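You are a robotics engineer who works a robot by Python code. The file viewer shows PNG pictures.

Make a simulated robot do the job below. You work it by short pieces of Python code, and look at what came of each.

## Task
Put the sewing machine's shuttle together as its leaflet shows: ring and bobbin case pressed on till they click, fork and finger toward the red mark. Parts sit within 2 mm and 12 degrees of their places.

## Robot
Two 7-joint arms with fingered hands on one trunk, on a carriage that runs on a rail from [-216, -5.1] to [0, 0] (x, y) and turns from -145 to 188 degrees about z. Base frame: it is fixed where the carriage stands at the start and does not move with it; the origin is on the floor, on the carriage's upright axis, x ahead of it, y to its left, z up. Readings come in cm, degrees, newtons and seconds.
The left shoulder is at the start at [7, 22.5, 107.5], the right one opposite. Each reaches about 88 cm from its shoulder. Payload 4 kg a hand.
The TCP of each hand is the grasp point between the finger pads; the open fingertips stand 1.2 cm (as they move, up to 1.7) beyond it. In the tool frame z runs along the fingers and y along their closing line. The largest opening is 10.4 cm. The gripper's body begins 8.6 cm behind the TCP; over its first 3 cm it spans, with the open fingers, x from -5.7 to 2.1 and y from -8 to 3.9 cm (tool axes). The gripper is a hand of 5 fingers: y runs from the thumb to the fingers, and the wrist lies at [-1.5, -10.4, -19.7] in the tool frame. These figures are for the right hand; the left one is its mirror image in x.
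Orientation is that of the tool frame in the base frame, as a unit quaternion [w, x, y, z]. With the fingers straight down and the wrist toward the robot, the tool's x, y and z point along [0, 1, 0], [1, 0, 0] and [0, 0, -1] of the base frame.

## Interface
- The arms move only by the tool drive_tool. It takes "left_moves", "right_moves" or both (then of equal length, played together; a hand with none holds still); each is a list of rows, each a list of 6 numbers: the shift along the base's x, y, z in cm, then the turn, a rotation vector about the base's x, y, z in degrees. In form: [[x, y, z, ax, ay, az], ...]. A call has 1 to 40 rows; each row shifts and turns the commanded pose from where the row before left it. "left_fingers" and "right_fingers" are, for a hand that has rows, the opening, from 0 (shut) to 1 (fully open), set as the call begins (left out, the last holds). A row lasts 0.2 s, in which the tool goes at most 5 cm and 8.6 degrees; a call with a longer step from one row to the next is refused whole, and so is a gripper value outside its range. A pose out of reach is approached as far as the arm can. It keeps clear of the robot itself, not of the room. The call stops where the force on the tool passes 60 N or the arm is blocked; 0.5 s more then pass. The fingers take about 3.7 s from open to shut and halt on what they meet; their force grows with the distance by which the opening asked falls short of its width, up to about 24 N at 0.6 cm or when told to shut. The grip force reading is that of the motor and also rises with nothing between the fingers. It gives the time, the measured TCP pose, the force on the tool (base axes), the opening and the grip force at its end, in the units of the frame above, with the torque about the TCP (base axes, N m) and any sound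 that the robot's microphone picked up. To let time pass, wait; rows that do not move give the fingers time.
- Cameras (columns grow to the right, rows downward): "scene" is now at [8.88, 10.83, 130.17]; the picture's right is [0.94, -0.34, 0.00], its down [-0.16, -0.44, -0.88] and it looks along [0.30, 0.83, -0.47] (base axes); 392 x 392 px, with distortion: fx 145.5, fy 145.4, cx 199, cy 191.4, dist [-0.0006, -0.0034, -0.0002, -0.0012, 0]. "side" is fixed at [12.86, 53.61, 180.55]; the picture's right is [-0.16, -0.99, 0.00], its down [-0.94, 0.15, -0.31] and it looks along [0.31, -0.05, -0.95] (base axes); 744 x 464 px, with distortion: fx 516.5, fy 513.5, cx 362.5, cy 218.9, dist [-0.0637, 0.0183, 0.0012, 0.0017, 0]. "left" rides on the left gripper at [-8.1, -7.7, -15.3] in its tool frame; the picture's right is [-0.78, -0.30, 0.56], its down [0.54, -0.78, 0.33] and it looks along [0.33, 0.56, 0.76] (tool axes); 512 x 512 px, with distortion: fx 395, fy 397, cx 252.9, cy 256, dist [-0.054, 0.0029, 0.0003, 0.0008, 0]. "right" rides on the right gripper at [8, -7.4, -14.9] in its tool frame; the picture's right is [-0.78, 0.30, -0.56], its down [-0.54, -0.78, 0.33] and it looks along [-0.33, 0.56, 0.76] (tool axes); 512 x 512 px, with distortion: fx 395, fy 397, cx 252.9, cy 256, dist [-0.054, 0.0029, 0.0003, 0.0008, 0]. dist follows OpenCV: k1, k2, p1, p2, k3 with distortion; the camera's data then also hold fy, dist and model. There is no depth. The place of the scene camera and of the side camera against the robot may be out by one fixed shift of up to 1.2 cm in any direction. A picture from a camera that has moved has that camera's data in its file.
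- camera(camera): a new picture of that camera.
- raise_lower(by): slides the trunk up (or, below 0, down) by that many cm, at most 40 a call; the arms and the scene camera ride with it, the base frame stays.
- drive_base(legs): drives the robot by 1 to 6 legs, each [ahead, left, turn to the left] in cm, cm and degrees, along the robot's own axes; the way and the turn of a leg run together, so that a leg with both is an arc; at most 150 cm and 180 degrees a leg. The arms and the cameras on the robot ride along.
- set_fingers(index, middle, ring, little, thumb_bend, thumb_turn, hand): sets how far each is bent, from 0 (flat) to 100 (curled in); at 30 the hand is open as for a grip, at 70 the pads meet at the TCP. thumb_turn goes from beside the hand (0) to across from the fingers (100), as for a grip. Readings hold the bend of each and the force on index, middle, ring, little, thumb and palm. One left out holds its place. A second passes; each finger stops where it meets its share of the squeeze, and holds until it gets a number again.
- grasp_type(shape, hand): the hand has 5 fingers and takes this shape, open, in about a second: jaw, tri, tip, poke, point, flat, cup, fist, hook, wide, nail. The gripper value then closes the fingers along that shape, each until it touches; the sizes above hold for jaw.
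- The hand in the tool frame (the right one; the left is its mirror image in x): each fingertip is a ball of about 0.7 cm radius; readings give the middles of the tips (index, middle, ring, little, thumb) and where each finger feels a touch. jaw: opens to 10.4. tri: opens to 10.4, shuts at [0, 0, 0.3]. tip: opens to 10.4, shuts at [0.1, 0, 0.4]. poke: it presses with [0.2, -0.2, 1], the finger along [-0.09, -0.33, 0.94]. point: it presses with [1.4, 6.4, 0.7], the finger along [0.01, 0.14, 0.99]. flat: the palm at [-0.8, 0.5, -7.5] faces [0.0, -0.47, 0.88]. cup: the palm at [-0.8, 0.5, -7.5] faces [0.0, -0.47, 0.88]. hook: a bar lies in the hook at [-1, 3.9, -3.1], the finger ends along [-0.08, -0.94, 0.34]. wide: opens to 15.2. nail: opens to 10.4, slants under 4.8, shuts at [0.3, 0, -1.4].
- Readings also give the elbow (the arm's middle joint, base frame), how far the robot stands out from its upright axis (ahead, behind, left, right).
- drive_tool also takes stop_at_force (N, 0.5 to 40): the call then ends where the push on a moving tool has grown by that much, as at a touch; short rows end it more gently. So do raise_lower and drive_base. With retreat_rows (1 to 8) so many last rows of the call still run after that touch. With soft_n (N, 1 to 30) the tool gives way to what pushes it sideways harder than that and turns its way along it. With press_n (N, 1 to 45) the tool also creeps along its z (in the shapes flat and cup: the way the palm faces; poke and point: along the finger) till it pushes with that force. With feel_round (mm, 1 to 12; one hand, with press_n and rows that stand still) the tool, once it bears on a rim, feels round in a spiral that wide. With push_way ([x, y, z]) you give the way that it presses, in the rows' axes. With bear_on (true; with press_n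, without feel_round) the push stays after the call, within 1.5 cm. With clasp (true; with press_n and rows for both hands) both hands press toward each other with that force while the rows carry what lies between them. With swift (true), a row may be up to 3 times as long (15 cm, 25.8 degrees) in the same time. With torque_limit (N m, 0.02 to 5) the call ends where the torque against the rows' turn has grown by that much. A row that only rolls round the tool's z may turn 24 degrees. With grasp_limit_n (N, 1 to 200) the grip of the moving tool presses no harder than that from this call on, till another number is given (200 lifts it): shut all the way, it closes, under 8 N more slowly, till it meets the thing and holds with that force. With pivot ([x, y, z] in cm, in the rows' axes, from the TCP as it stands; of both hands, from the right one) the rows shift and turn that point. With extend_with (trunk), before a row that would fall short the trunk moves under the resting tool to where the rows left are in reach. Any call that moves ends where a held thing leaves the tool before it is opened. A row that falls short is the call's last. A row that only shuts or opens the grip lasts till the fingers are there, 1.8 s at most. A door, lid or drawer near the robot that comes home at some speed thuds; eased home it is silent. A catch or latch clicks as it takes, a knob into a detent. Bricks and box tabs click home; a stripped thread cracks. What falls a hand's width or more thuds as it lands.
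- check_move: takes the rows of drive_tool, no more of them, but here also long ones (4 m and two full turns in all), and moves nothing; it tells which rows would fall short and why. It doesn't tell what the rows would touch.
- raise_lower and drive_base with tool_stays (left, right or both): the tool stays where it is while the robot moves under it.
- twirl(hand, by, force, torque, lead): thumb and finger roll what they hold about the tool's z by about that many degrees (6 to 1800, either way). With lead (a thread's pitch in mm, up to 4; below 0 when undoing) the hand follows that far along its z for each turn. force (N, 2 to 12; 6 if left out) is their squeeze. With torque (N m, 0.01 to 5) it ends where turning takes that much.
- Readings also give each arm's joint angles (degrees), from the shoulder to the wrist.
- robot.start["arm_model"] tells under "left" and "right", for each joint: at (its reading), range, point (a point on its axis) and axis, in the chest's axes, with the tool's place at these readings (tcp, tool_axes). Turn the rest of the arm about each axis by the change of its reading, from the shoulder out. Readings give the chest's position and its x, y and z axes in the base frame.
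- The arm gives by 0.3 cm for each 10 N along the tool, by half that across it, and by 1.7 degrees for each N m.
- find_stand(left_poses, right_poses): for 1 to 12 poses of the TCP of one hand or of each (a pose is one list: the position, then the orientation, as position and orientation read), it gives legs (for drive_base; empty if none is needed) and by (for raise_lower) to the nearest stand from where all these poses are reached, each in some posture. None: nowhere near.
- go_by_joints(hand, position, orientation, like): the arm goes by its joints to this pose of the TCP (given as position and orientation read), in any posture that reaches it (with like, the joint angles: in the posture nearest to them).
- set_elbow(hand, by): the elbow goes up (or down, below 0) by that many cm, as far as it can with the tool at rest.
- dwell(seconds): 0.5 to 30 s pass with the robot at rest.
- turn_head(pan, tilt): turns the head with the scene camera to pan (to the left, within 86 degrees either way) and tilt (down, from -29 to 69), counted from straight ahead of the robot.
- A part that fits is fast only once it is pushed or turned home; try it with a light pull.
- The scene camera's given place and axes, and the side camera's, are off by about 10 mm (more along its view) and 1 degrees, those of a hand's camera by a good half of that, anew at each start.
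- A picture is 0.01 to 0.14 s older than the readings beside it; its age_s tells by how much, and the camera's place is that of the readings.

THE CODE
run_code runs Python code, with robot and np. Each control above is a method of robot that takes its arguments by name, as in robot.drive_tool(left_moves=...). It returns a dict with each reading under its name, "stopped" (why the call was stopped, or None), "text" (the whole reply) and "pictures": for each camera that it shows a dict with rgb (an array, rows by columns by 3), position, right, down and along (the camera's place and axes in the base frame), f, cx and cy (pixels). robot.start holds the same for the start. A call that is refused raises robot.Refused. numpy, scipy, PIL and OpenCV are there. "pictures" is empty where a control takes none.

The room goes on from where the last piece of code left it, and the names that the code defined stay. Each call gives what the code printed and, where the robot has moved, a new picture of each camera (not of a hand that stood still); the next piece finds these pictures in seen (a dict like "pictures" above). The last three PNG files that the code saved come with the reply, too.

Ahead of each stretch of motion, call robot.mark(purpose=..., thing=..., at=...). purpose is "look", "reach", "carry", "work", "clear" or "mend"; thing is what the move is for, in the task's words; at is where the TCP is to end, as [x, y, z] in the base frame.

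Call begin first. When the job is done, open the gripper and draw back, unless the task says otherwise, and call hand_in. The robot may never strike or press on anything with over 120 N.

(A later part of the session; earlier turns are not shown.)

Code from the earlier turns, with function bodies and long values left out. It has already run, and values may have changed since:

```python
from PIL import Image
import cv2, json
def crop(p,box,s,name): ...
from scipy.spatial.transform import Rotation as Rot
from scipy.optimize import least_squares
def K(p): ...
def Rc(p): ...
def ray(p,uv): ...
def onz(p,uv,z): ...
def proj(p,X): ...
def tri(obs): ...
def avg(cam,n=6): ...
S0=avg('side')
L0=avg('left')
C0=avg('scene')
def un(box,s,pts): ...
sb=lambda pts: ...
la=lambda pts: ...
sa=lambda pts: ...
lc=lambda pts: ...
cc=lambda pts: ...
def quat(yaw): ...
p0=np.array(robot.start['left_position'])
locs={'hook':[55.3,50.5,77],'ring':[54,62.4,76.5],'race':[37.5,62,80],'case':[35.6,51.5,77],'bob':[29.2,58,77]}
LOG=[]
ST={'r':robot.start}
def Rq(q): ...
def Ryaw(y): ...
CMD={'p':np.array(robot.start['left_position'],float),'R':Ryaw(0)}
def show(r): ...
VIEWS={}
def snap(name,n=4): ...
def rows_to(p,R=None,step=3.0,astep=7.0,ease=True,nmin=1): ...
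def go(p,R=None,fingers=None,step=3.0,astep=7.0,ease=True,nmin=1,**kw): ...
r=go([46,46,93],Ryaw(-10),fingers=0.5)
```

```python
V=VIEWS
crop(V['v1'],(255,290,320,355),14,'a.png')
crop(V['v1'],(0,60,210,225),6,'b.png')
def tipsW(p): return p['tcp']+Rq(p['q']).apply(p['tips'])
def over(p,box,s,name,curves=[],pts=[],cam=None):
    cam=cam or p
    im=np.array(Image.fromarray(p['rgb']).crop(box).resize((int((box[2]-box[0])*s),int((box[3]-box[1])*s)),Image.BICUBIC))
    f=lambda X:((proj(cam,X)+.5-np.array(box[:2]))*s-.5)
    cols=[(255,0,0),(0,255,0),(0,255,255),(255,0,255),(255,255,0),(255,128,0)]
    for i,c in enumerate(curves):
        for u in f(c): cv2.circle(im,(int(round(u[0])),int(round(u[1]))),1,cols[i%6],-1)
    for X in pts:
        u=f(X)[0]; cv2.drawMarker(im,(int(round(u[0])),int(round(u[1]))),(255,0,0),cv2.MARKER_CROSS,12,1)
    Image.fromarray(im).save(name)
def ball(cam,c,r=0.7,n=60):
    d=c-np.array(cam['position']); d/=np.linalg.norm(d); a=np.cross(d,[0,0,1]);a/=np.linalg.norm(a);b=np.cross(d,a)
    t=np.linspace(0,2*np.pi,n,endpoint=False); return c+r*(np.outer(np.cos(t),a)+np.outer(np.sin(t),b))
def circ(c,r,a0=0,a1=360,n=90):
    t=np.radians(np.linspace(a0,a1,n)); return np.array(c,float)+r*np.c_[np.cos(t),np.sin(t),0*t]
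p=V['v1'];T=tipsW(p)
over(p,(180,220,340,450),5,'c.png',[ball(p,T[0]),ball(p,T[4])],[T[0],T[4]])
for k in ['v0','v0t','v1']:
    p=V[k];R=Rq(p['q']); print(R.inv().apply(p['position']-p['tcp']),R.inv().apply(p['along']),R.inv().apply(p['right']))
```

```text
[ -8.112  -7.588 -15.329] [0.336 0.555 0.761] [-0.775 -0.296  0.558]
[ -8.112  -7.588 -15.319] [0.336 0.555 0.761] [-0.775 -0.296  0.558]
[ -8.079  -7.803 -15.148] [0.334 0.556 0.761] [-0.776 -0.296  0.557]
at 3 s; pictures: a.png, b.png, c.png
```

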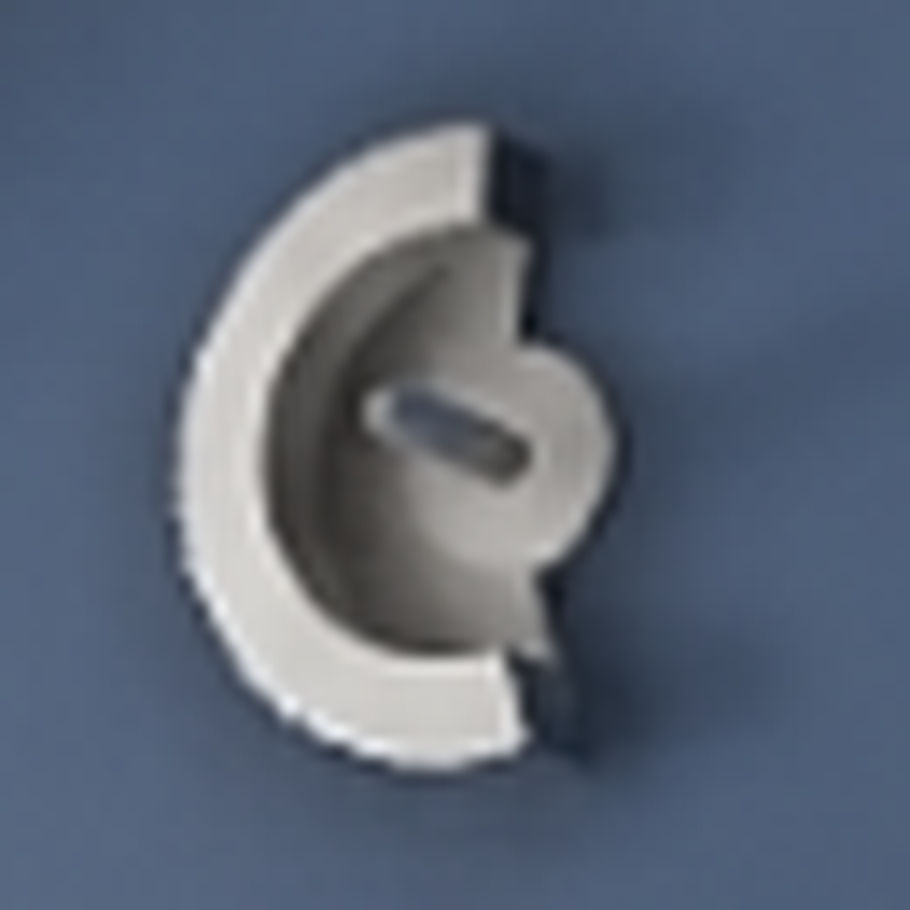

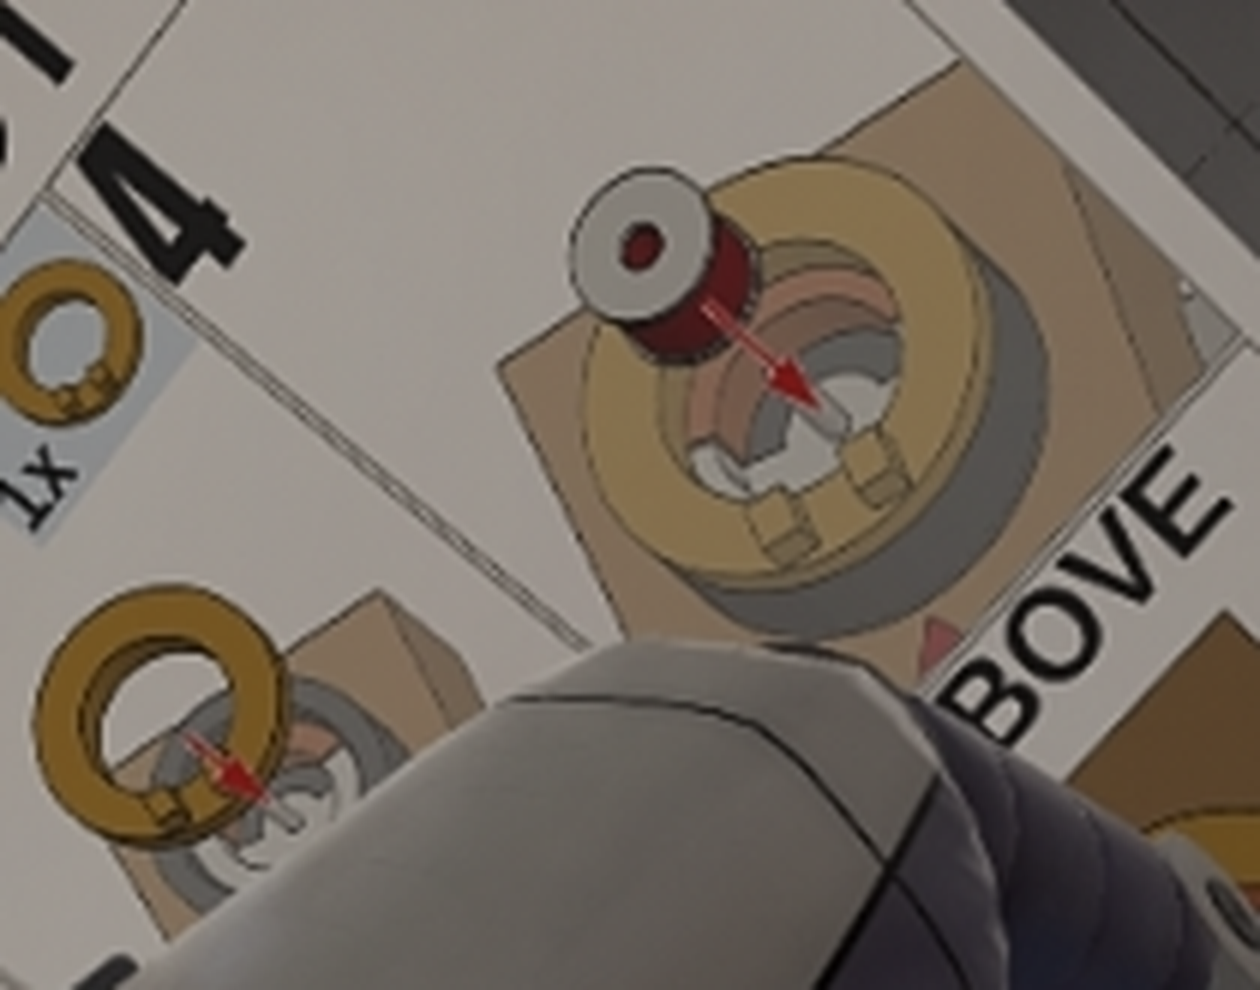

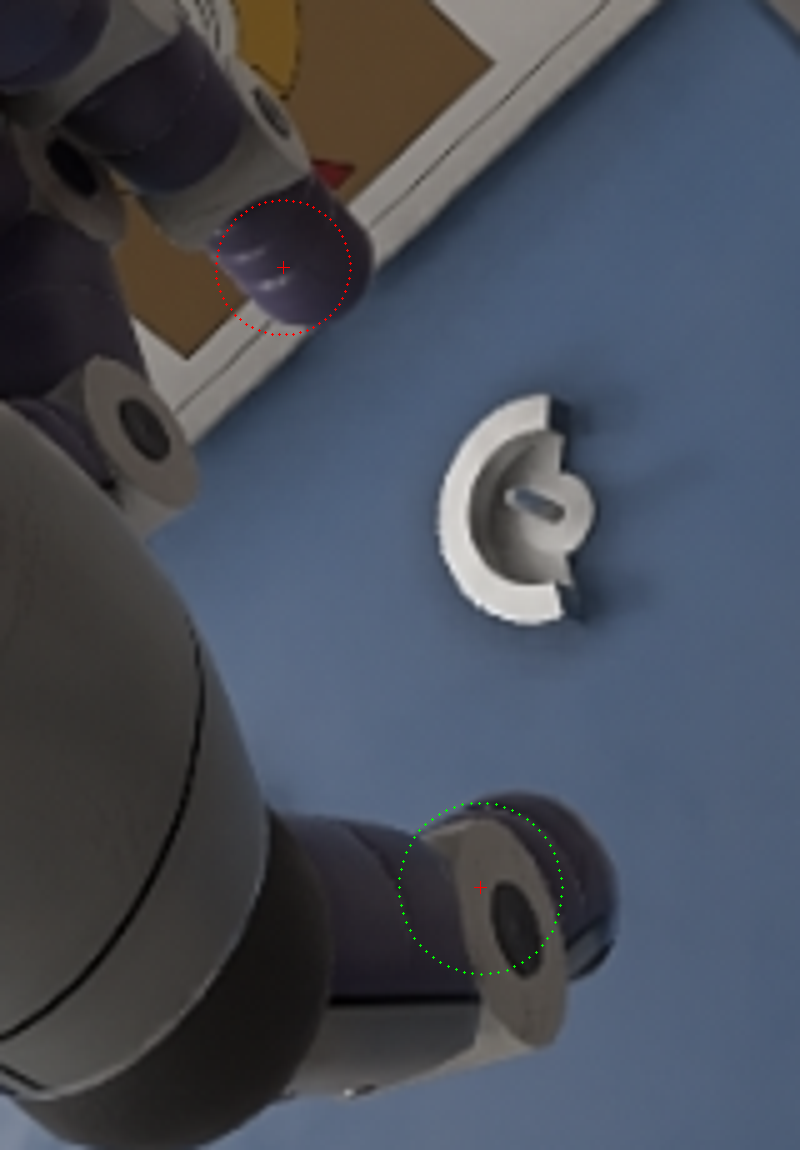

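```python
print(LOG[-1]['pictures'].keys(), [ (k,v['position']) for k,v in LOG[-1]['pictures'].items()], V['v1']['position'], seen['left']['position'])
print(LOG[-1]['text'])
r=robot.camera(camera='left'); print(r['text'], r['taken'])
```

```text
dict_keys([]) [] [ 37.18  39.39 108.18] [ 37.18  39.39 108.18]
clock: 3.5
left_position: [46.26, 45.95, 93.01]
left_orientation: [0.0, 0.767, 0.642, -0.001]
left_ft_force: [0.0, 0.2, 0.2]
left_ft_torque: [0.02, -0.04, 0.01]
left_gripper_width: 5.14
left_gripper_force: 0.1
left_shape: tip
left_bend: [50.0, 93.0, 95.0, 96.0, 51.0, 100.0]
left_finger forces: [0.0, 0.0, 0.0, 0.0, 0.0, 0.0]
left_fingertips: [[-0.03, 3.24, 0.38], [0.89, -0.38, -4.67], [2.53, -0.72, -5.46], [3.61, -0.87, -6.18], [0.04, -3.4, 0.27]]
left_joint angles: [-27.0, 80.6, 42.9, 112.8, 83.8, -70.9, 7.0]
left_elbow: [6.44, 56.46, 103.06]
right_position: [51.23, 9.96, 110.06]
right_orientation: [0.0, 0.708, 0.706, 0.001]
right_ft_force: [-0.6, -0.5, -0.1]
right_ft_torque: [0.02, -0.02, -0.02]
right_gripper_width: 10.36
right_gripper_force: 0.0
right_shape: jaw
right_bend: [30.0, 30.0, 30.0, 30.0, 30.0, 97.0]
right_finger forces: [0.1, 0.1, 0.0, 0.0, 0.0, 0.0]
right_fingertips: [[0.53, 5.79, 0.31], [-1.09, 5.89, 0.41], [-2.81, 5.93, 0.0], [-4.29, 5.66, -1.92], [0.02, -5.93, 0.22]]
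right_joint angles: [120.3, 4.1, -86.2, 86.4, -96.9, 92.9, -98.1]
right_elbow: [36.42, -22.94, 124.96]
left joints allow a turn about the tool's z of: [170.0, -160.0]
trunk travel left (down, up): [-57.0, 37.0]
robot x, y, heading: [-0.0, -0.23, -0.2]
stands out: [58.7, 238.3, 62.7, 29.0]
chest position: [-0.09, -0.08, 107.47]
chest axes: [[1.0, 0.0, 0.0], [0.0, 1.0, 0.0], [0.0, 0.0, 1.0]]
head pan, tilt: [70.2, 28.0]
taken
at 3 s; pictures: none, as the robot has not moved
```

```python
AM=robot.start['arm_model']['left']
def FK(J,chest=(-0.09,-0.08,107.47)):
    R=np.eye(3);t=np.zeros(3)
    for j,a0,pt,ax in zip(J,AM['at'],AM['point'],AM['axis']):
        ax=np.array(ax)/np.linalg.norm(ax);Rj=Rot.from_rotvec(np.radians(j-a0)*ax).as_matrix();tj=np.array(pt)-Rj@np.array(pt)
        t=R@tj+t;R=R@Rj
    return R@np.array(AM['tcp'])+t+np.array(chest),Rot.from_matrix(R@np.array(AM['tool_axes']).T)
for k in V:
    p=V[k];f,R=FK(p['J']);print(k,f,p['tcp'],R.inv().apply(p['position']-f),np.degrees((R*Rq(p['q']).inv()).as_rotvec()),R.inv().apply(p['along']))
def handmask(p):
    m=np.ones((512,512),np.uint8)*255
    cv2.fillPoly(m,[np.array([(0,215),(90,163),(150,160),(230,200),(275,280),(275,340),(320,390),(335,490),(200,470),(100,410),(50,512),(0,512)])],0)
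    return m
sift=cv2.SIFT_create(contrastThreshold=0.01)
def feats(p):
    if 'kp' not in p:
        g=cv2.cvtColor(p['rgb'],cv2.COLOR_RGB2GRAY); kp,de=sift.detectAndCompute(g,handmask(p)); p['kp']=np.array([k.pt for k in kp])-0.25;p['de']=de
    return p['kp'],p['de']
def match(a,b):
    ka,da=feats(a);kb,db=feats(b)
    ms=cv2.BFMatcher().knnMatch(da,db,k=2);out=[]
    for m,n in ms:
        if m.distance<0.75*n.distance:
            X,res=tri([(a,ka[m.queryIdx]),(b,kb[m.trainIdx])])
            if np.abs(res).max()<5: out.append((ka[m.queryIdx],kb[m.trainIdx],X,res))
    return out
M=match(V['v0t'],V['v1']); print(len(M))
for m in M[::3]: print(*m)
h1=lambda pts:un((255,290),14,pts)
for n,a,b in [('pin top',(686,220),(385,408)),('endA',(743,124),(487,126)),('endB',(722,352),(527,745)),('inA',(737,160),(480,222)),('inB',(720,319),(503,655))]:
    print(n,tri([(L0,la([a])[0]),(V['v1'],h1([b])[0])]))
```

```text
v0 [ 35.033  41.143 108.872] [ 35.05  41.28 108.87] [ -7.924  -7.61  -15.334] [0.189 0.144 0.003] [0.333 0.557 0.761]
v0t [ 35.033  41.143 108.872] [ 35.04  41.28 108.88] [ -7.924  -7.62  -15.334] [0.189 0.144 0.003] [0.333 0.557 0.761]
v1 [46.051 45.803 92.902] [46.26 45.95 93.01] [ -7.893  -7.632 -15.254] [ 0.028  0.035 -0.011] [0.334 0.556 0.761]
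77
[132.615 145.731] [  8.358 138.675] [73.377 55.617 97.871] [array([ 0.4, -0.4]), array([-0.6,  0.7])]
[136.248 122.361] [ 8.023 99.916] [74.295 52.935 99.417] [array([ 0.6, -0.5]), array([-0.8,  0.8])]
[143.057  83.177] [ 8.576 34.147] [ 75.622  48.671 101.831] [array([ 0.7, -0.5]), array([-1.1,  0.9])]
[146.054  86.613] [13.986 38.954] [ 75.281  48.646 101.41 ] [array([ 0.7, -0.5]), array([-1.1,  0.9])]
[148.474 125.983] [ 28.103 103.409] [73.594 52.003 98.242] [array([ 0.6, -0.5]), array([-0.9,  0.8])]
[155.514  86.037] [29.151 37.241] [ 75.142  47.749 100.674] [array([ 0.7, -0.4]), array([-1. ,  0.7])]
[160.609  84.678] [36.911 33.157] [ 74.829  47.06  100.486] [array([ 0.8, -0.5]), array([-1.3,  0.9])]
[170.757  74.748] [50.553 14.94 ] [ 74.823  45.244 100.492] [array([ 0.9, -0.5]), array([-1.4,  0.8])]
[189.268  77.275] [80.33  15.927] [73.967 43.661 99.031] [array([ 0.9, -0.4]), array([-1.3,  0.7])]
[197.691 129.915] [106.56  100.547] [71.331 47.256 94.303] [array([ 0.8, -0.4]), array([-1.2,  0.8])]
[203.77 136.94] [118.026 110.748] [70.761 47.249 93.249] [array([ 0.9, -0.4]), array([-1.3,  0.8])]
[210.536 136.8  ] [127.722 109.867] [70.498 46.577 92.765] [array([ 0.6, -0.3]), array([-0.9,  0.5])]
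[211.399 153.169] [133.446 135.64 ] [69.64  47.938 91.279] [array([ 0.7, -0.4]), array([-1.1,  0.7])]
[218.27  154.195] [144.42  136.193] [69.342 47.318 90.633] [array([ 0.8, -0.3]), array([-1.1,  0.7])]
[232.671 134.692] [162.097 101.719] [69.44  44.008 91.487] [array([ 0.9, -0.3]), array([-1.4,  0.6])]
[244.952 170.767] [189.514 157.725] [67.275 45.948 87.11 ] [array([ 0.9, -0.2]), array([-1.3,  0.5])]
[249.91  172.204] [197.504 158.563] [66.729 45.454 86.822] [array([ 1. , -0.2]), array([-1.5,  0.5])]
[254.111 156.448] [200.263 133.026] [67.41 43.63 87.98] [array([ 1. , -0.2]), array([-1.5,  0.4])]
[268.416 184.645] [227.989 175.288] [65.245 44.599 84.176] [array([ 0.9, -0. ]), array([-1.4,  0.2])]
[280.92 191.92] [248.482 184.009] [63.898 43.778 82.873] [array([1. , 0.1]), array([-1.5,  0.1])]
[291.547 296.487] [286.838 340.341] [50.303 49.08  80.891] [array([ 0.5, -0.5]), array([-0.7,  1. ])]
[294.142 272.362] [284.765 302.664] [51.653 46.756 83.27 ] [array([0.1, 0.2]), array([-0.1, -0.3])]
[299.573 161.266] [258.21  138.299] [67.024 39.924 82.761] [array([-3. , -0.1]), array([ 4.3, -0.5])]
[328.255 218.861] [321.686 213.806] [58.665 40.636 78.663] [array([-0.2, -0.2]), array([0.3, 0.2])]
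[368.75   86.591] [328.354  94.746] [155.205  12.891  -0.175] [array([0.4, 0.2]), array([-0.4, -0.1])]
[413.823 128.692] [386.658 131.333] [123.303  10.773   0.235] [array([1. , 1.1]), array([-1.2, -1. ])]
pin top (array([48.936, 46.52 , 86.588]), [array([ 0. , -0.2]), array([-0. ,  0.3])])
endA (array([52.368, 46.616, 82.08 ]), [array([0.1, 0.3]), array([-0.2, -0.5])])
endB (array([50.292, 49.119, 79.953]), [array([ 0.5, -0.5]), array([-0.6,  0.9])])
inA (array([51.977, 46.989, 81.956]), [array([0. , 0.1]), array([-0. , -0.1])])
inB (array([50.696, 48.856, 80.204]), [array([ 0.4, -0.5]), array([-0.5,  0.8])])
at 3 s; pictures: none, as the robot has not moved
```

```python
r=go([55.0,50.2,82],Ryaw(-31),fingers=0.16)
p=snap('v2');T=tipsW(p)
f,R=FK(p['J']);print(f,R.inv().apply(p['position']-f),R.inv().apply(p['position']-p['tcp']))
over(p,(200,270,420,450),5,'c.png',[ball(p,T[0]),ball(p,T[4])],[T[0],T[4]])
```

```text
stopped: None | t 5.7 | pos [55.26, 50.03, 81.86] cmd [55.  50.2 82. ] yaw -31.2 z [ 0.003 -0.001 -1.   ]
  F [-0.2, 0.8, 0.5] T [0.01, -0.01, 0.01] w 1.86 gf 0.0 ff [0.0, 0.0, 0.0, 0.0, 0.1, 0.0]
  tips [[-0.01, 1.59, 0.43], [0.89, -0.38, -4.67], [2.49, -0.68, -5.55], [3.62, -0.8, -6.19], [-0.04, -1.59, 0.29]] bend [64.0, 93.0, 95.0, 96.0, 63.0, 100.0] J [-56.4, 106.3, 35.5, 80.5, 131.5, -40.8, -47.9]
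  * left joints allow a turn about the tool's z of [40.0, -20.0]
[55.151 49.907 81.899] [ -7.937  -7.677 -15.275] [ -8.098  -7.707 -15.314]
at 6 s; pictures: scene, left, side, c.png
```

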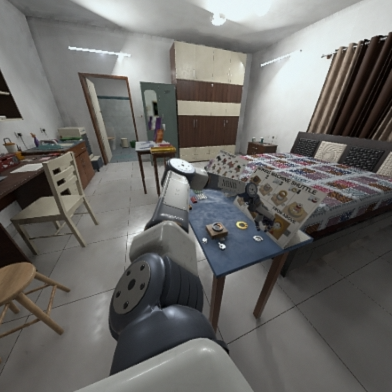

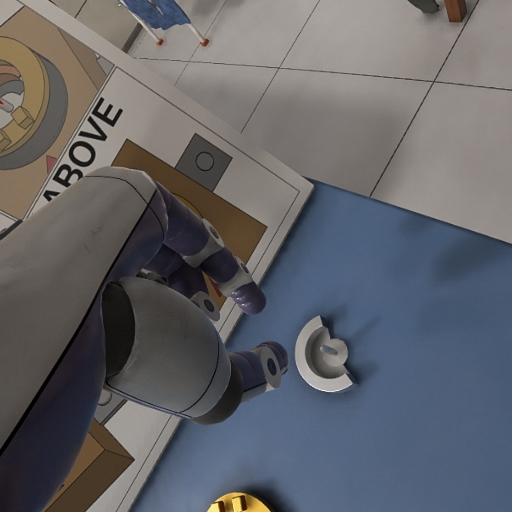

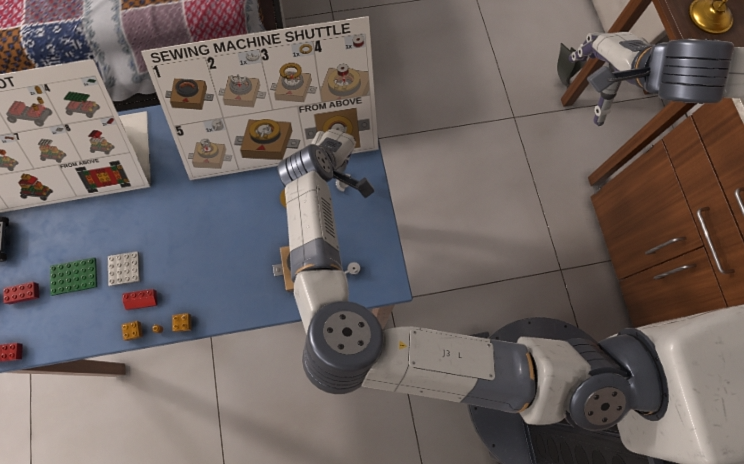

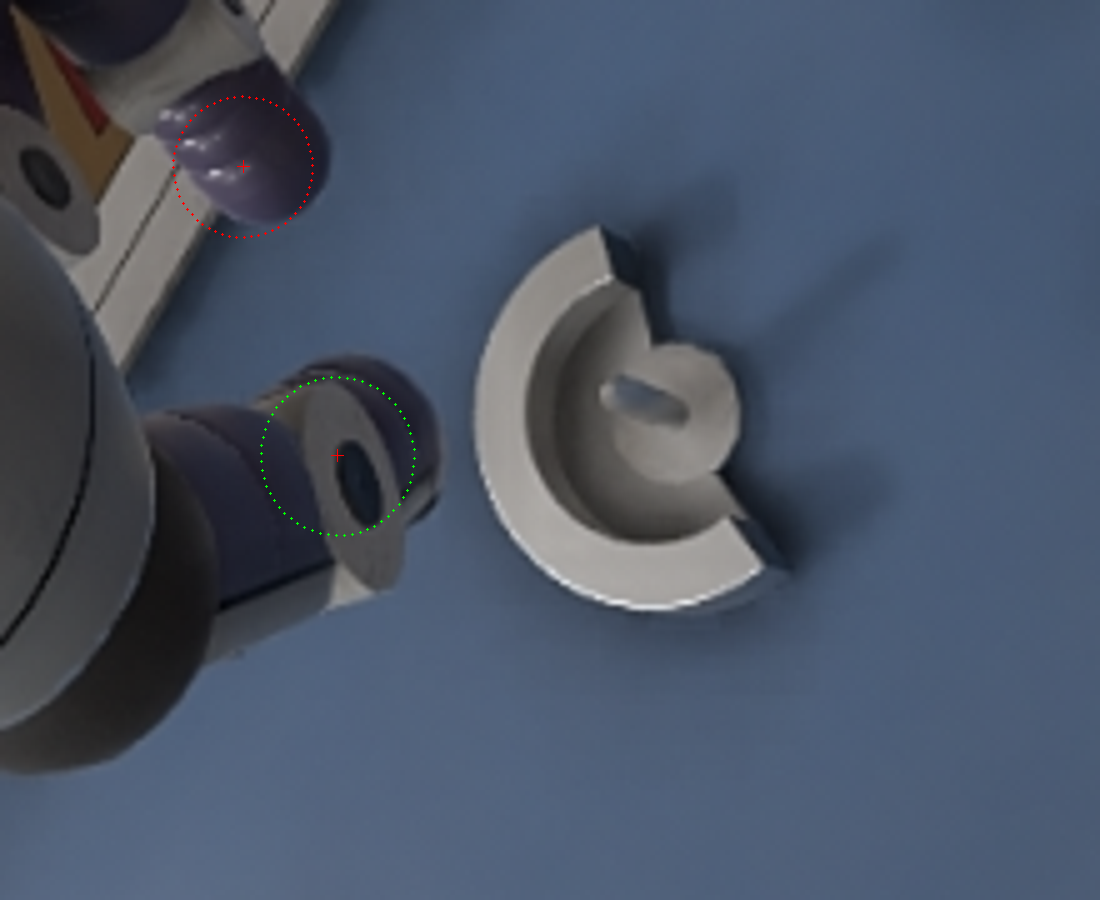

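```python
for a,b in [('v1','v2'),('v0t','v2')]:
    M=match(V[a],V[b]); print(a,b,len(M))
    for m in M[::2]: print(*m)
crop(V['v2'],(285,305,370,400),11,'a.png')
ims=[]
def sub(p,box,s): return Image.fromarray(p['rgb']).crop(box).resize((int((box[2]-box[0])*s),int((box[3]-box[1])*s)),Image.LANCZOS)
def gam(im,g=0.6): return Image.fromarray((255*(np.array(im)/255.)**g).astype(np.uint8))
W=Image.new('RGB',(1440,960));BX={}
for i,k in enumerate(['v0t','v1','v2']):
    T=tipsW(V[k])
    for j,t in enumerate([0,4]):
        u=np.round(proj(V[k],T[t])[0]).astype(int);box=(u[0]-28,u[1]-30,u[0]+32,u[1]+30);BX[k,t]=box
        W.paste(gam(sub(V[k],box,8)),(480*i,480*j))
W.save('b.png');print(BX)
```

```text
v1 v2 29
[144.42  136.193] [ 19.993 115.667] [68.41  46.998 91.119] [array([-0.2,  0. ]), array([ 0.4, -0.1])]
[162.097 101.719] [32.279 50.783] [68.271 43.81  92.121] [array([-1.4,  0.1]), array([ 2.4, -0.4])]
[177.842  87.899] [58.388 28.525] [68.636 42.083 91.632] [array([-0.3, -0. ]), array([ 0.4, -0. ])]
[189.514 157.725] [102.618 136.646] [66.436 45.659 87.639] [array([-0.1, -0. ]), array([ 0.1, -0. ])]
[192.373 141.681] [101.541 109.612] [66.766 44.446 88.318] [array([0., 0.]), array([-0.,  0.])]
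[192.786 146.202] [103.392 117.   ] [66.656 44.72  88.059] [array([-0.1, -0. ]), array([ 0.2, -0. ])]
[197.122 146.111] [110.582 115.547] [66.524 44.445 87.824] [array([-0.1, -0. ]), array([ 0.1, -0. ])]
[197.504 158.563] [115.618 136.209] [66.259 45.244 87.095] [array([-0.1, -0. ]), array([ 0.2, -0. ])]
[197.884 140.244] [109.764 106.515] [66.742 44.04  88.028] [array([-0.1, -0. ]), array([ 0.1, -0. ])]
[203.397 143.948] [119.74  110.886] [66.476 43.939 87.54 ] [array([-0.1, -0. ]), array([ 0.2, -0. ])]
[256.261 203.43 ] [220.355 189.698] [63.143 44.538 81.08 ] [array([-0.9, -0.4]), array([1.5, 0.2])]
[286.838 340.341] [342.995 381.999] [51.87  50.136 77.644] [array([0.1, 0.3]), array([-0.3, -0.5])]
[290.668 322.202] [335.148 352.383] [53.444 49.239 76.714] [array([0.1, 0.3]), array([-0.4, -0.5])]
[304.648 310.477] [348.18  325.283] [53.769 47.652 76.182] [array([-0.1, -0.3]), array([0.4, 0.4])]
[324.609 217.325] [324.65  186.719] [59.869 40.761 76.423] [array([-0.5, -0.4]), array([0.8, 0.4])]
v0t v2 25
[217.604 147.545] [12.856 98.671] [69.025 46.56  91.753] [array([ 1.1, -0.2]), array([-2.6,  1. ])]
[218.27  154.195] [ 19.993 115.667] [68.678 47.109 91.129] [array([ 0.9, -0.1]), array([-2.1,  0.9])]
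[223.129 173.289] [ 50.738 160.042] [67.431 48.322 89.081] [array([ 0.9, -0.1]), array([-2.1,  0.9])]
[232.671 134.692] [32.279 50.783] [68.634 43.882 92.148] [array([ 0.3, -0. ]), array([-0.8,  0.2])]
[234.938 174.468] [ 81.508 153.453] [66.843 47.159 88.086] [array([ 1., -0.]), array([-2.3,  0.8])]
[240.843 165.881] [ 88.156 127.729] [67.086 45.763 88.403] [array([1., 0.]), array([-2.5,  0.7])]
[244.952 170.767] [102.618 136.646] [66.624 45.759 87.663] [array([1., 0.]), array([-2.5,  0.7])]
[247.962 163.77 ] [103.392 117.   ] [66.871 44.817 88.087] [array([1.1, 0.1]), array([-2.6,  0.6])]
[249.91  172.204] [115.618 136.209] [66.299 45.353 87.19 ] [array([1. , 0.1]), array([-2.4,  0.6])]
[254.111 156.448] [112.307  93.202] [66.893 43.49  88.365] [array([1.4, 0.1]), array([-3.4,  0.6])]
[291.547 296.487] [342.995 381.999] [51.445 49.987 78.686] [array([ 0., -0.]), array([0.1, 0.1])]
[295.091 288.848] [336.535 360.835] [52.724 49.47  77.605] [array([0., 0.]), array([-0. , -0.1])]
[473.577  70.761] [345.952  87.879] [129.125 -15.977   1.151] [array([-0.2, -0.2]), array([0.3, 0.1])]
{('v0t', 0): (np.int64(197), np.int64(210), np.int64(257), np.int64(270)), ('v0t', 4): (np.int64(271), np.int64(432), np.int64(331), np.int64(492)), ('v1', 0): (np.int64(208), np.int64(243), np.int64(268), np.int64(303)), ('v1', 4): (np.int64(248), np.int64(367), np.int64(308), np.int64(427)), ('v2', 0): (np.int64(220), np.int64(273), np.int64(280), np.int64(333)), ('v2', 4): (np.int64(239), np.int64(331), np.int64(299), np.int64(391))}
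at 6 s; pictures: a.png, b.png
```

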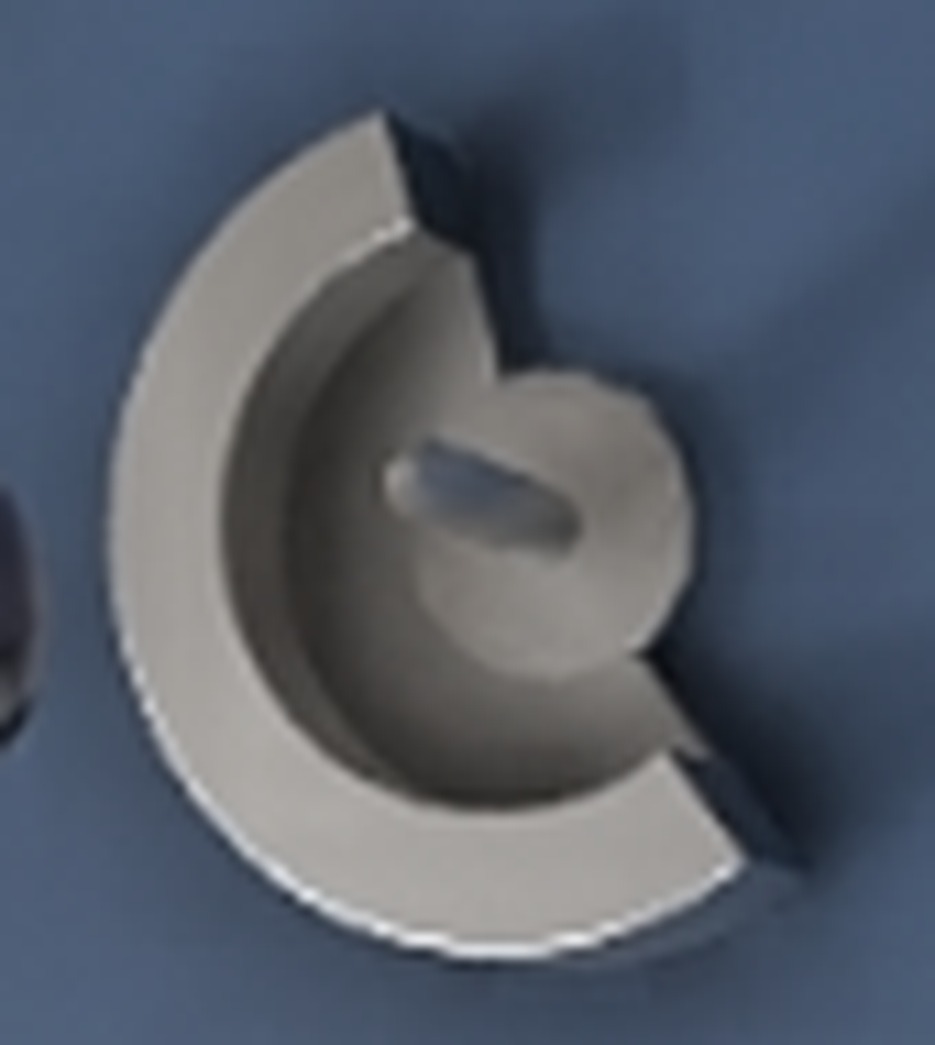

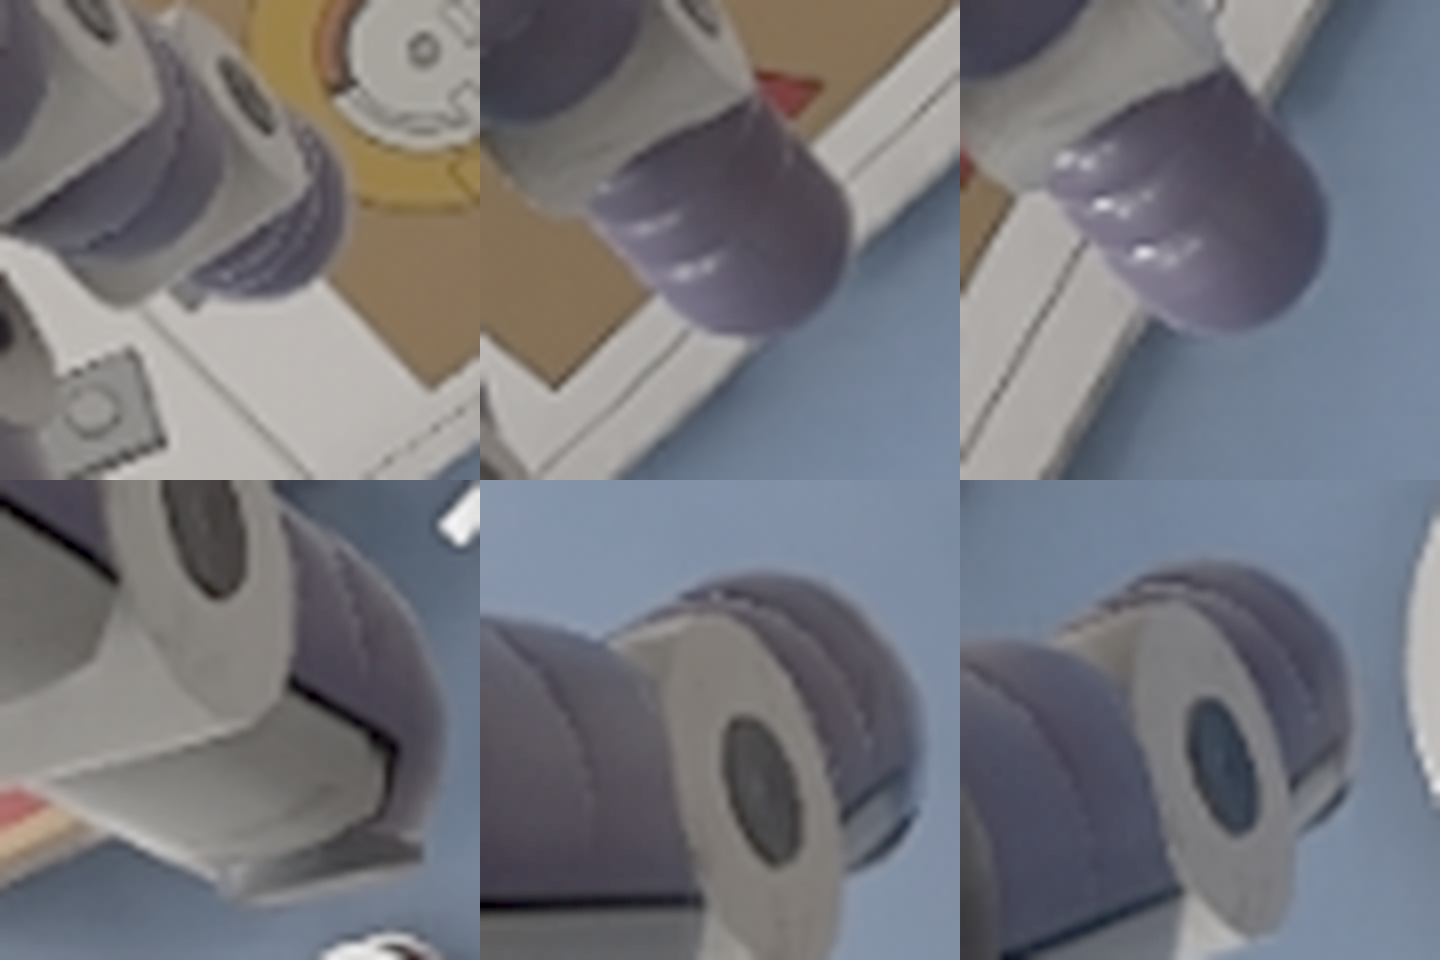

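```python
def tracks_from(pairs):
    par={}
    def find(x):
        while par.setdefault(x,x)!=x: x=par[x]
        return x
    for a,b in pairs:
        for m in match(V[a],V[b]):
            x=(a,round(m[0][0],2),round(m[0][1],2));y=(b,round(m[1][0],2),round(m[1][1],2)); par[find(x)]=find(y)
    G={}
    for x in list(par): G.setdefault(find(x),[]).append(x)
    out=[]
    for g in G.values():
        if len(set(x[0] for x in g))==len(g): out.append({x[0]:np.array(x[1:]) for x in g})
    return out
h2=lambda pts:un((285,305),11,pts)
TR=tracks_from([('v0t','v1'),('v1','v2'),('v0t','v2')])
MAN=[{'v0t':la([a])[0],'v1':h1([b])[0],'v2':h2([c])[0]} for a,b,c in [((745,123),(490,124),(383,111)),((724,354),(530,745),(746,860)),((737,160),(480,222),(413,231)),((720,319),(503,653),(668,752))]]
def cam_adj(p,d,e=np.zeros(6)):
    R=Rc(p); q=dict((k,p[k]) for k in ['f','fy','cx','cy','dist'])
    q['position']=np.array(p['position'])+d[:3]@R+e[:3]
    R2=Rot.from_rotvec(np.radians(d[3:6]+e[3:])).as_matrix().T@R
    q['right'],q['down'],q['along']=R2
    if len(d)>6:
        q['f']=p['f']*(1+d[6]/100);q['fy']=p['fy']*(1+d[6]/100);q['cx']=p['cx']+d[7];q['cy']=p['cy']+d[8]
    return q
SIL={('v0t',0):[(340,170),(348,210),(330,262),(290,292),(240,298)],('v1',0):[(820,155),(848,210),(845,265),(810,318),(755,336),(700,325),(668,295)],('v2',0):[(1295,150),(1326,205),(1320,262),(1285,312),(1230,333),(1175,322),(1140,290)],
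 ('v1',4):[(830,592),(885,645),(918,705),(924,760)],('v2',4):[(1210,562),(1270,582),(1325,635),(1355,700)],('v0t',4):[(415,650),(443,715),(438,790),(420,830)]}
SILP={k:un(BX[k],8,np.array(v)-[480*['v0t','v1','v2'].index(k[0]),480*(k[1]==4)]) for k,v in SIL.items()}
CT=dict((k,V['v2'][k]) for k in ['f','fy','cx','cy','dist']); CT['position']=np.array([-8.1,-7.7,-15.28])
for a in ['right','down','along']: CT[a]=np.mean([Rq(V[k]['q']).inv().apply(V[k][a]) for k in ['v0','v1','v2']],0)
def ftri(cams,t):
    A=np.zeros((3,3));b=np.zeros(3)
    for k,uv in t.items():
        d=ray(cams[k],uv)[0];M=np.eye(3)-np.outer(d,d);A+=M;b+=M@cams[k]['position']
    return np.linalg.solve(A,b)
from scipy.sparse import lil_matrix
def BA(tr,names,sp=0.03,sr=0.03,wsil=0.0,intr=(0.3,1.0),verbose=True):
    nv=len(names);X0=np.array([ftri(V,t) for t in tr])
    idx={k:[i for i,t in enumerate(tr) if k in t] for k in names}; uv={k:np.array([tr[i][k] for i in idx[k]]).reshape(-1,2) for k in names}
    def res(x):
        d=x[:9];e=x[11:11+6*nv].reshape(nv,6);X=x[11+6*nv:].reshape(-1,3);o=[]
        for i,k in enumerate(names): o.append(((proj(cam_adj(V[k],d,e[i]),X[idx[k]])-uv[k])/0.2).ravel())
        o=[np.concatenate(o)]; o[0]=np.sign(o[0])*np.sqrt(2*np.log1p(o[0]**2/2))
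        o+=[d[:3]/0.4,d[3:6]/0.5,d[6:7]/intr[0],d[7:9]/intr[1],(e[:,:3]/sp).ravel(),(e[:,3:]/sr).ravel(),(x[9:11]-[0.65,0.75])/0.04]
        c=cam_adj(CT,d)
        for (k,t),u in SILP.items():
            dd=ray(c,u);v=V[k]['tips'][t]-c['position'];o.append(wsil*(np.linalg.norm(np.cross(dd,v),axis=1)-x[9+(t==4)])/0.1)
        return np.concatenate(o)
    s=least_squares(res,np.r_[np.zeros(9),.65,.75,np.zeros(6*nv),X0.ravel()],method='trf',max_nfev=40)
    d=s.x[:9];e=s.x[11:11+6*nv].reshape(nv,6);X=s.x[11+6*nv:].reshape(-1,3)
    cov=np.linalg.pinv(s.jac.T@s.jac)
    if verbose: print('cost',s.cost,'d',d,'\n sd',np.sqrt(np.diag(cov))[:9],'r',s.x[9:11],'\n',e,'\ncam in tool',cam_adj(CT,d)['position'])
    return d,dict(zip(names,e)),X
def good(t):
    X=ftri(V,t); return not (48<X[0]<58 and 44<X[1]<54)
TR=[t for t in TR if good(t)]; print(len(TR))
import time;t0=time.time()
for sp,sr,w in [(0.005,0.005,0),(0.05,0.05,0),(0.05,0.05,1)]:
    d,E,X=BA(MAN+TR,['v0t','v1','v2'],sp,sr,w); print(X[:4]); print('floor',np.sort(X[:,2])[:8],time.time()-t0)
```

```text
68
cost 109.91431204039147 d [-0.434 -0.656  0.512  0.28   0.96   0.926 -0.147 -1.109 -0.668] 
 sd [0.237 0.154 0.311 0.144 0.145 0.175 0.293 0.915 0.925] r [0.65 0.75] 
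 [[-0.001 -0.002 -0.003 -0.002  0.003  0.003]
 [ 0.002  0.003  0.007  0.002 -0.005 -0.003]
 [-0.001 -0.001 -0.004 -0.001  0.002  0.001]] 
cam in tool [ -7.943  -6.777 -15.35 ]
[[55.914 47.432 76.719]
 [52.391 49.568 76.621]
 [55.318 47.864 76.954]
 [52.937 49.343 76.719]]
floor [-15.506  -6.306  -3.836  -3.639  -0.958   3.405  76.408  76.621] 13.523971319198608
cost 68.72589259185118 d [-0.12   0.267 -0.019  0.047  0.337 -0.185  0.028  0.049  0.141] 
 sd [0.315 0.277 0.348 0.252 0.212 0.34  0.297 0.926 0.958] r [0.65 0.75] 
 [[ 0.018 -0.005 -0.039 -0.013  0.022  0.019]
 [-0.037  0.007  0.096  0.028 -0.043 -0.043]
 [ 0.02  -0.002 -0.057 -0.014  0.024  0.022]] 
cam in tool [ -7.871  -7.883 -15.273]
[[55.255 48.165 76.646]
 [51.635 50.219 76.616]
 [54.774 48.605 76.6  ]
 [52.166 49.998 76.768]]
floor [-9.957 -1.551 -1.003 -0.949  3.572  5.802 76.121 76.6  ] 22.205440759658813
cost 72.8659259846407 d [-0.39   0.266  0.338  0.318  0.462  0.033  0.083 -0.068  0.217] 
 sd [0.048 0.075 0.159 0.186 0.171 0.253 0.295 0.911 0.946] r [0.654 0.756] 
 [[ 0.018 -0.008 -0.045 -0.018  0.037  0.025]
 [-0.032 -0.019  0.094  0.04  -0.037 -0.038]
 [ 0.014  0.027 -0.049 -0.021  0.01   0.014]] 
cam in tool [ -7.542  -7.604 -15.152]
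[[55.657 48.228 76.577]
 [52.055 50.299 76.547]
 [55.178 48.67  76.534]
 [52.584 50.076 76.698]]
floor [-9.42  -8.784 -1.064 -0.852 -0.679  4.035 75.184 76.057] 30.6012282371521
at 6 s; pictures: none, as the robot has not moved
```

```python
from scipy.ndimage import map_coordinates, gaussian_filter1d
D=d.copy()
def cam(k): return cam_adj(V[k],D,E.get(k,np.zeros(6)))
def edges(p,c,X,w=2.5,sign=0,thr=4):
    u=proj(c,X);t=np.gradient(u,axis=0);t/=np.linalg.norm(t,axis=1)[:,None];n=np.c_[t[:,1],-t[:,0]]
    s=np.arange(-w-1,w+1.01,0.1);Q=u[:,None]+n[:,None]*s[None,:,None]
    I=np.stack([map_coordinates(p['rgbf'][...,ch],[Q[...,1],Q[...,0]],order=3,mode='nearest') for ch in range(3)],-1)
    G=gaussian_filter1d(I,4,axis=1,order=1)*10
    g=np.linalg.norm(G,axis=2)/3**.5 if sign==0 else sign*G.mean(2)
    g[:,:10]=0;g[:,-10:]=0
    i=g.argmax(1);m=g.max(1);ok=(m>thr)&(i>10)&(i<len(s)-11)&(u.min(1)>3)&(u.max(1)<508)
    return Q[np.arange(len(u)),i],n,ok
def fit(model,x0,views,ws=(4,2,1.2),prior=None,masks=None,verbose=True):
    x=np.array(x0,float)
    for w in ws:
        ob=[]
        for vi,(p,c) in enumerate(views):
            o=[]
            for X in model(x):
                q,n,ok=edges(p,c,X,w)
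                if masks and masks[vi] is not None: ok&=masks[vi](q)
                o.append((q,n,ok))
            ob.append(o)
        def res(x):
            C=model(x);o=[(((proj(c,X)-q)*n).sum(1))[ok] for (p,c),oo in zip(views,ob) for X,(q,n,ok) in zip(C,oo)]
            if prior: o.append(prior(x))
            return np.concatenate(o)
        s=least_squares(res,x,loss='cauchy',f_scale=0.3);x=s.x
    if verbose: print('fit',x,'n',len(s.fun),'mad %.2f'%np.median(np.abs(s.fun)))
    return x
def seg(a,b,n=8): return np.linspace(a,b,n+2)[1:-1]
def pol(r,a,z=0): return np.array([r*np.cos(np.radians(a)),r*np.sin(np.radians(a)),z])
def hookm(c,yaw,Ro,Ri,ha):
    c=np.array(c)
    return [circ(c,Ro,yaw-ha+3,yaw+ha-3,60),circ(c,Ri,yaw-ha+3,yaw+ha-3,45)]+[seg(c+pol(Ri,yaw+s*ha),c+pol(Ro,yaw+s*ha)) for s in (1,-1)]
m=lambda x:hookm([x[0],x[1],76.55],*x[2:])
xh=fit(m,[53.78,49.12,60,2.08,1.48,85],[(V['v2'],cam('v2'))])
for k in ['v1','v0t']: fit(m,xh,[(V[k],cam(k))],ws=(2,1.2))
c2=cam('v2');c=np.array([xh[0],xh[1],76.55])
def zof(cm,xy,uv):
    s=least_squares(lambda z:proj(cm,[xy[0],xy[1],z[0]])[0]-uv,[77.]);return round(s.x[0],3),np.round(s.fun,1)
print('pin top',zof(c2,c,h2([(412,478)])[0]),'base',zof(c2,c,h2([(550,523)])[0]),'table',zof(c2,c+pol(xh[3],xh[2]-xh[5]),h2([(462,150)])[0]),zof(c2,c+pol(xh[3],xh[2]+xh[5]),h2([(805,865)])[0]))
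over(V['v2'],(285,305,370,400),11,'a.png',m(xh)+[circ(c+[0,0,.9],.19,n=20),circ(c+[0,0,-.7],.19,n=20),circ(c+[0,0,-.7],.75,n=40),circ(c+[0,0,-.95],xh[3],xh[2]-xh[5],xh[2]+xh[5])],cam=c2)
def tcp_of(k):
    cw=cam(k);ct=cam_adj(CT,D);R=Rc(cw).T@Rc(ct);return cw['position']-R@ct['position'],Rot.from_matrix(R)
for k in ['v0t','v1','v2']: print(tcp_of(k)[0],V[k]['tcp'],FK(V[k]['J'])[0])
```

```text
fit [53.833 49.19  60.012  1.942  1.508 85.241] n 63 mad 0.40
fit [53.998 49.478 59.856  1.618  1.464 94.561] n 84 mad 0.19
fit [ 54.121  49.673 110.819   2.268   2.269 105.831] n 103 mad 0.05
pin top (np.float64(78.045), array([ 2.8, -6.7])) base (np.float64(76.438), array([ 2.4, -5.7])) table (np.float64(75.697), array([-1.2,  2.3])) (np.float64(75.303), array([ 0.1, -0.4]))
[ 35.153  41.273 108.872] [ 35.04  41.28 108.88] [ 35.033  41.143 108.872]
[46.143 45.95  92.971] [46.26 45.95 93.01] [46.051 45.803 92.902]
[55.279 50.052 81.851] [55.26 50.03 81.86] [55.151 49.907 81.899]
at 6 s; pictures: a.png
```

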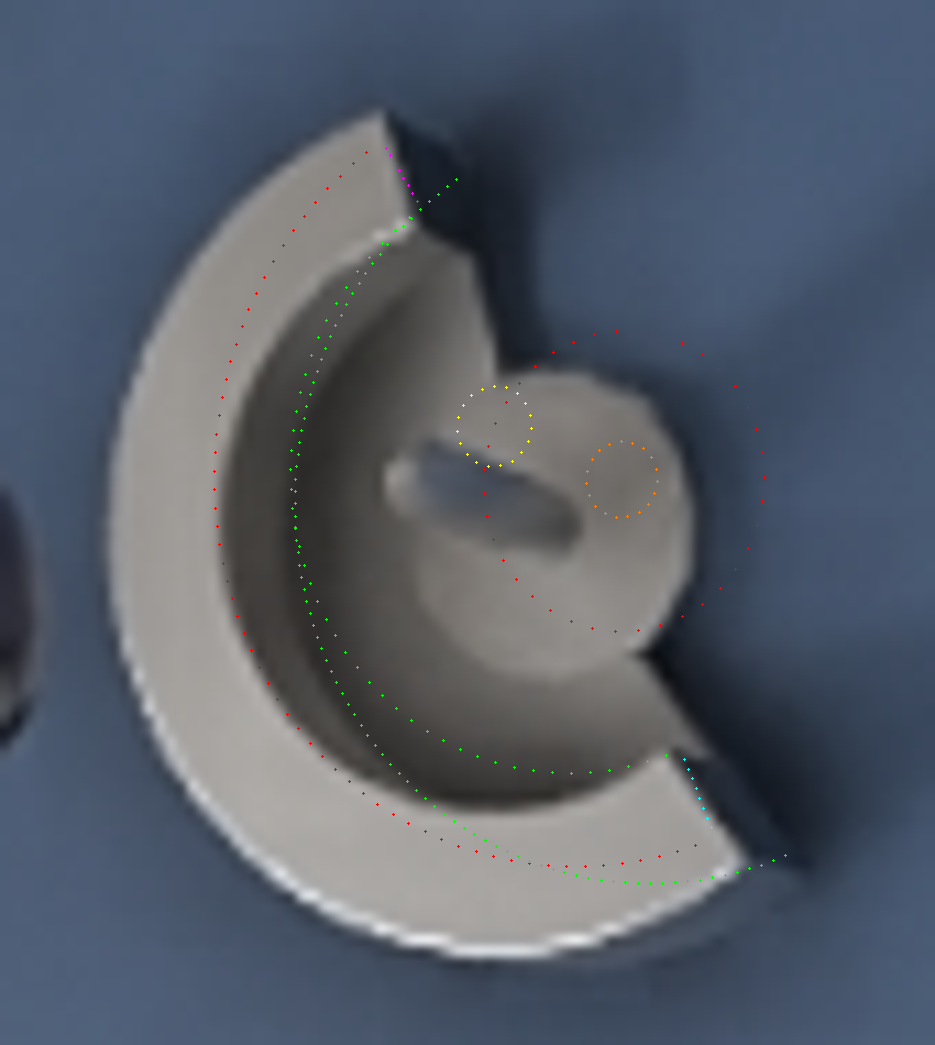

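```python
xh=fit(m,[54.05,49.6,60,2.1,1.5,100],[(V['v2'],cam('v2'))])
for k in ['v1','v0t']: fit(m,xh,[(V[k],cam(k))],ws=(2,1.2))
c=np.array([xh[0],xh[1],76.55])
print('pin top',zof(c2,c,h2([(412,478)])[0]),'base',zof(c2,c,h2([(550,523)])[0]),'table',zof(c2,c+pol(xh[3],xh[2]-xh[5]),h2([(462,150)])[0]),zof(c2,c+pol(xh[3],xh[2]+xh[5]),h2([(805,865)])[0]))
over(V['v2'],(285,305,370,400),11,'a.png',m(xh)+[circ(c+[0,0,.9],.19,n=20),circ(c+[0,0,-.7],.19,n=20),circ(c+[0,0,-.7],.8,n=40),circ(c+[0,0,-.95],xh[3],xh[2]-xh[5],xh[2]+xh[5])],cam=c2)
```

```text
fit [ 54.063  49.623  60.159   2.124   1.469 101.198] n 121 mad 0.10
fit [ 54.084  49.636  60.136   2.12    1.46  100.98 ] n 121 mad 0.10
fit [ 54.106  49.68   60.527   2.108   1.451 101.369] n 121 mad 0.07
pin top (np.float64(77.442), array([-0. ,  0.1])) base (np.float64(75.784), array([-0.3,  0.7])) table (np.float64(75.565), array([-0.1,  0.2])) (np.float64(75.793), array([-0.2,  0.9]))
at 6 s; pictures: a.png
```

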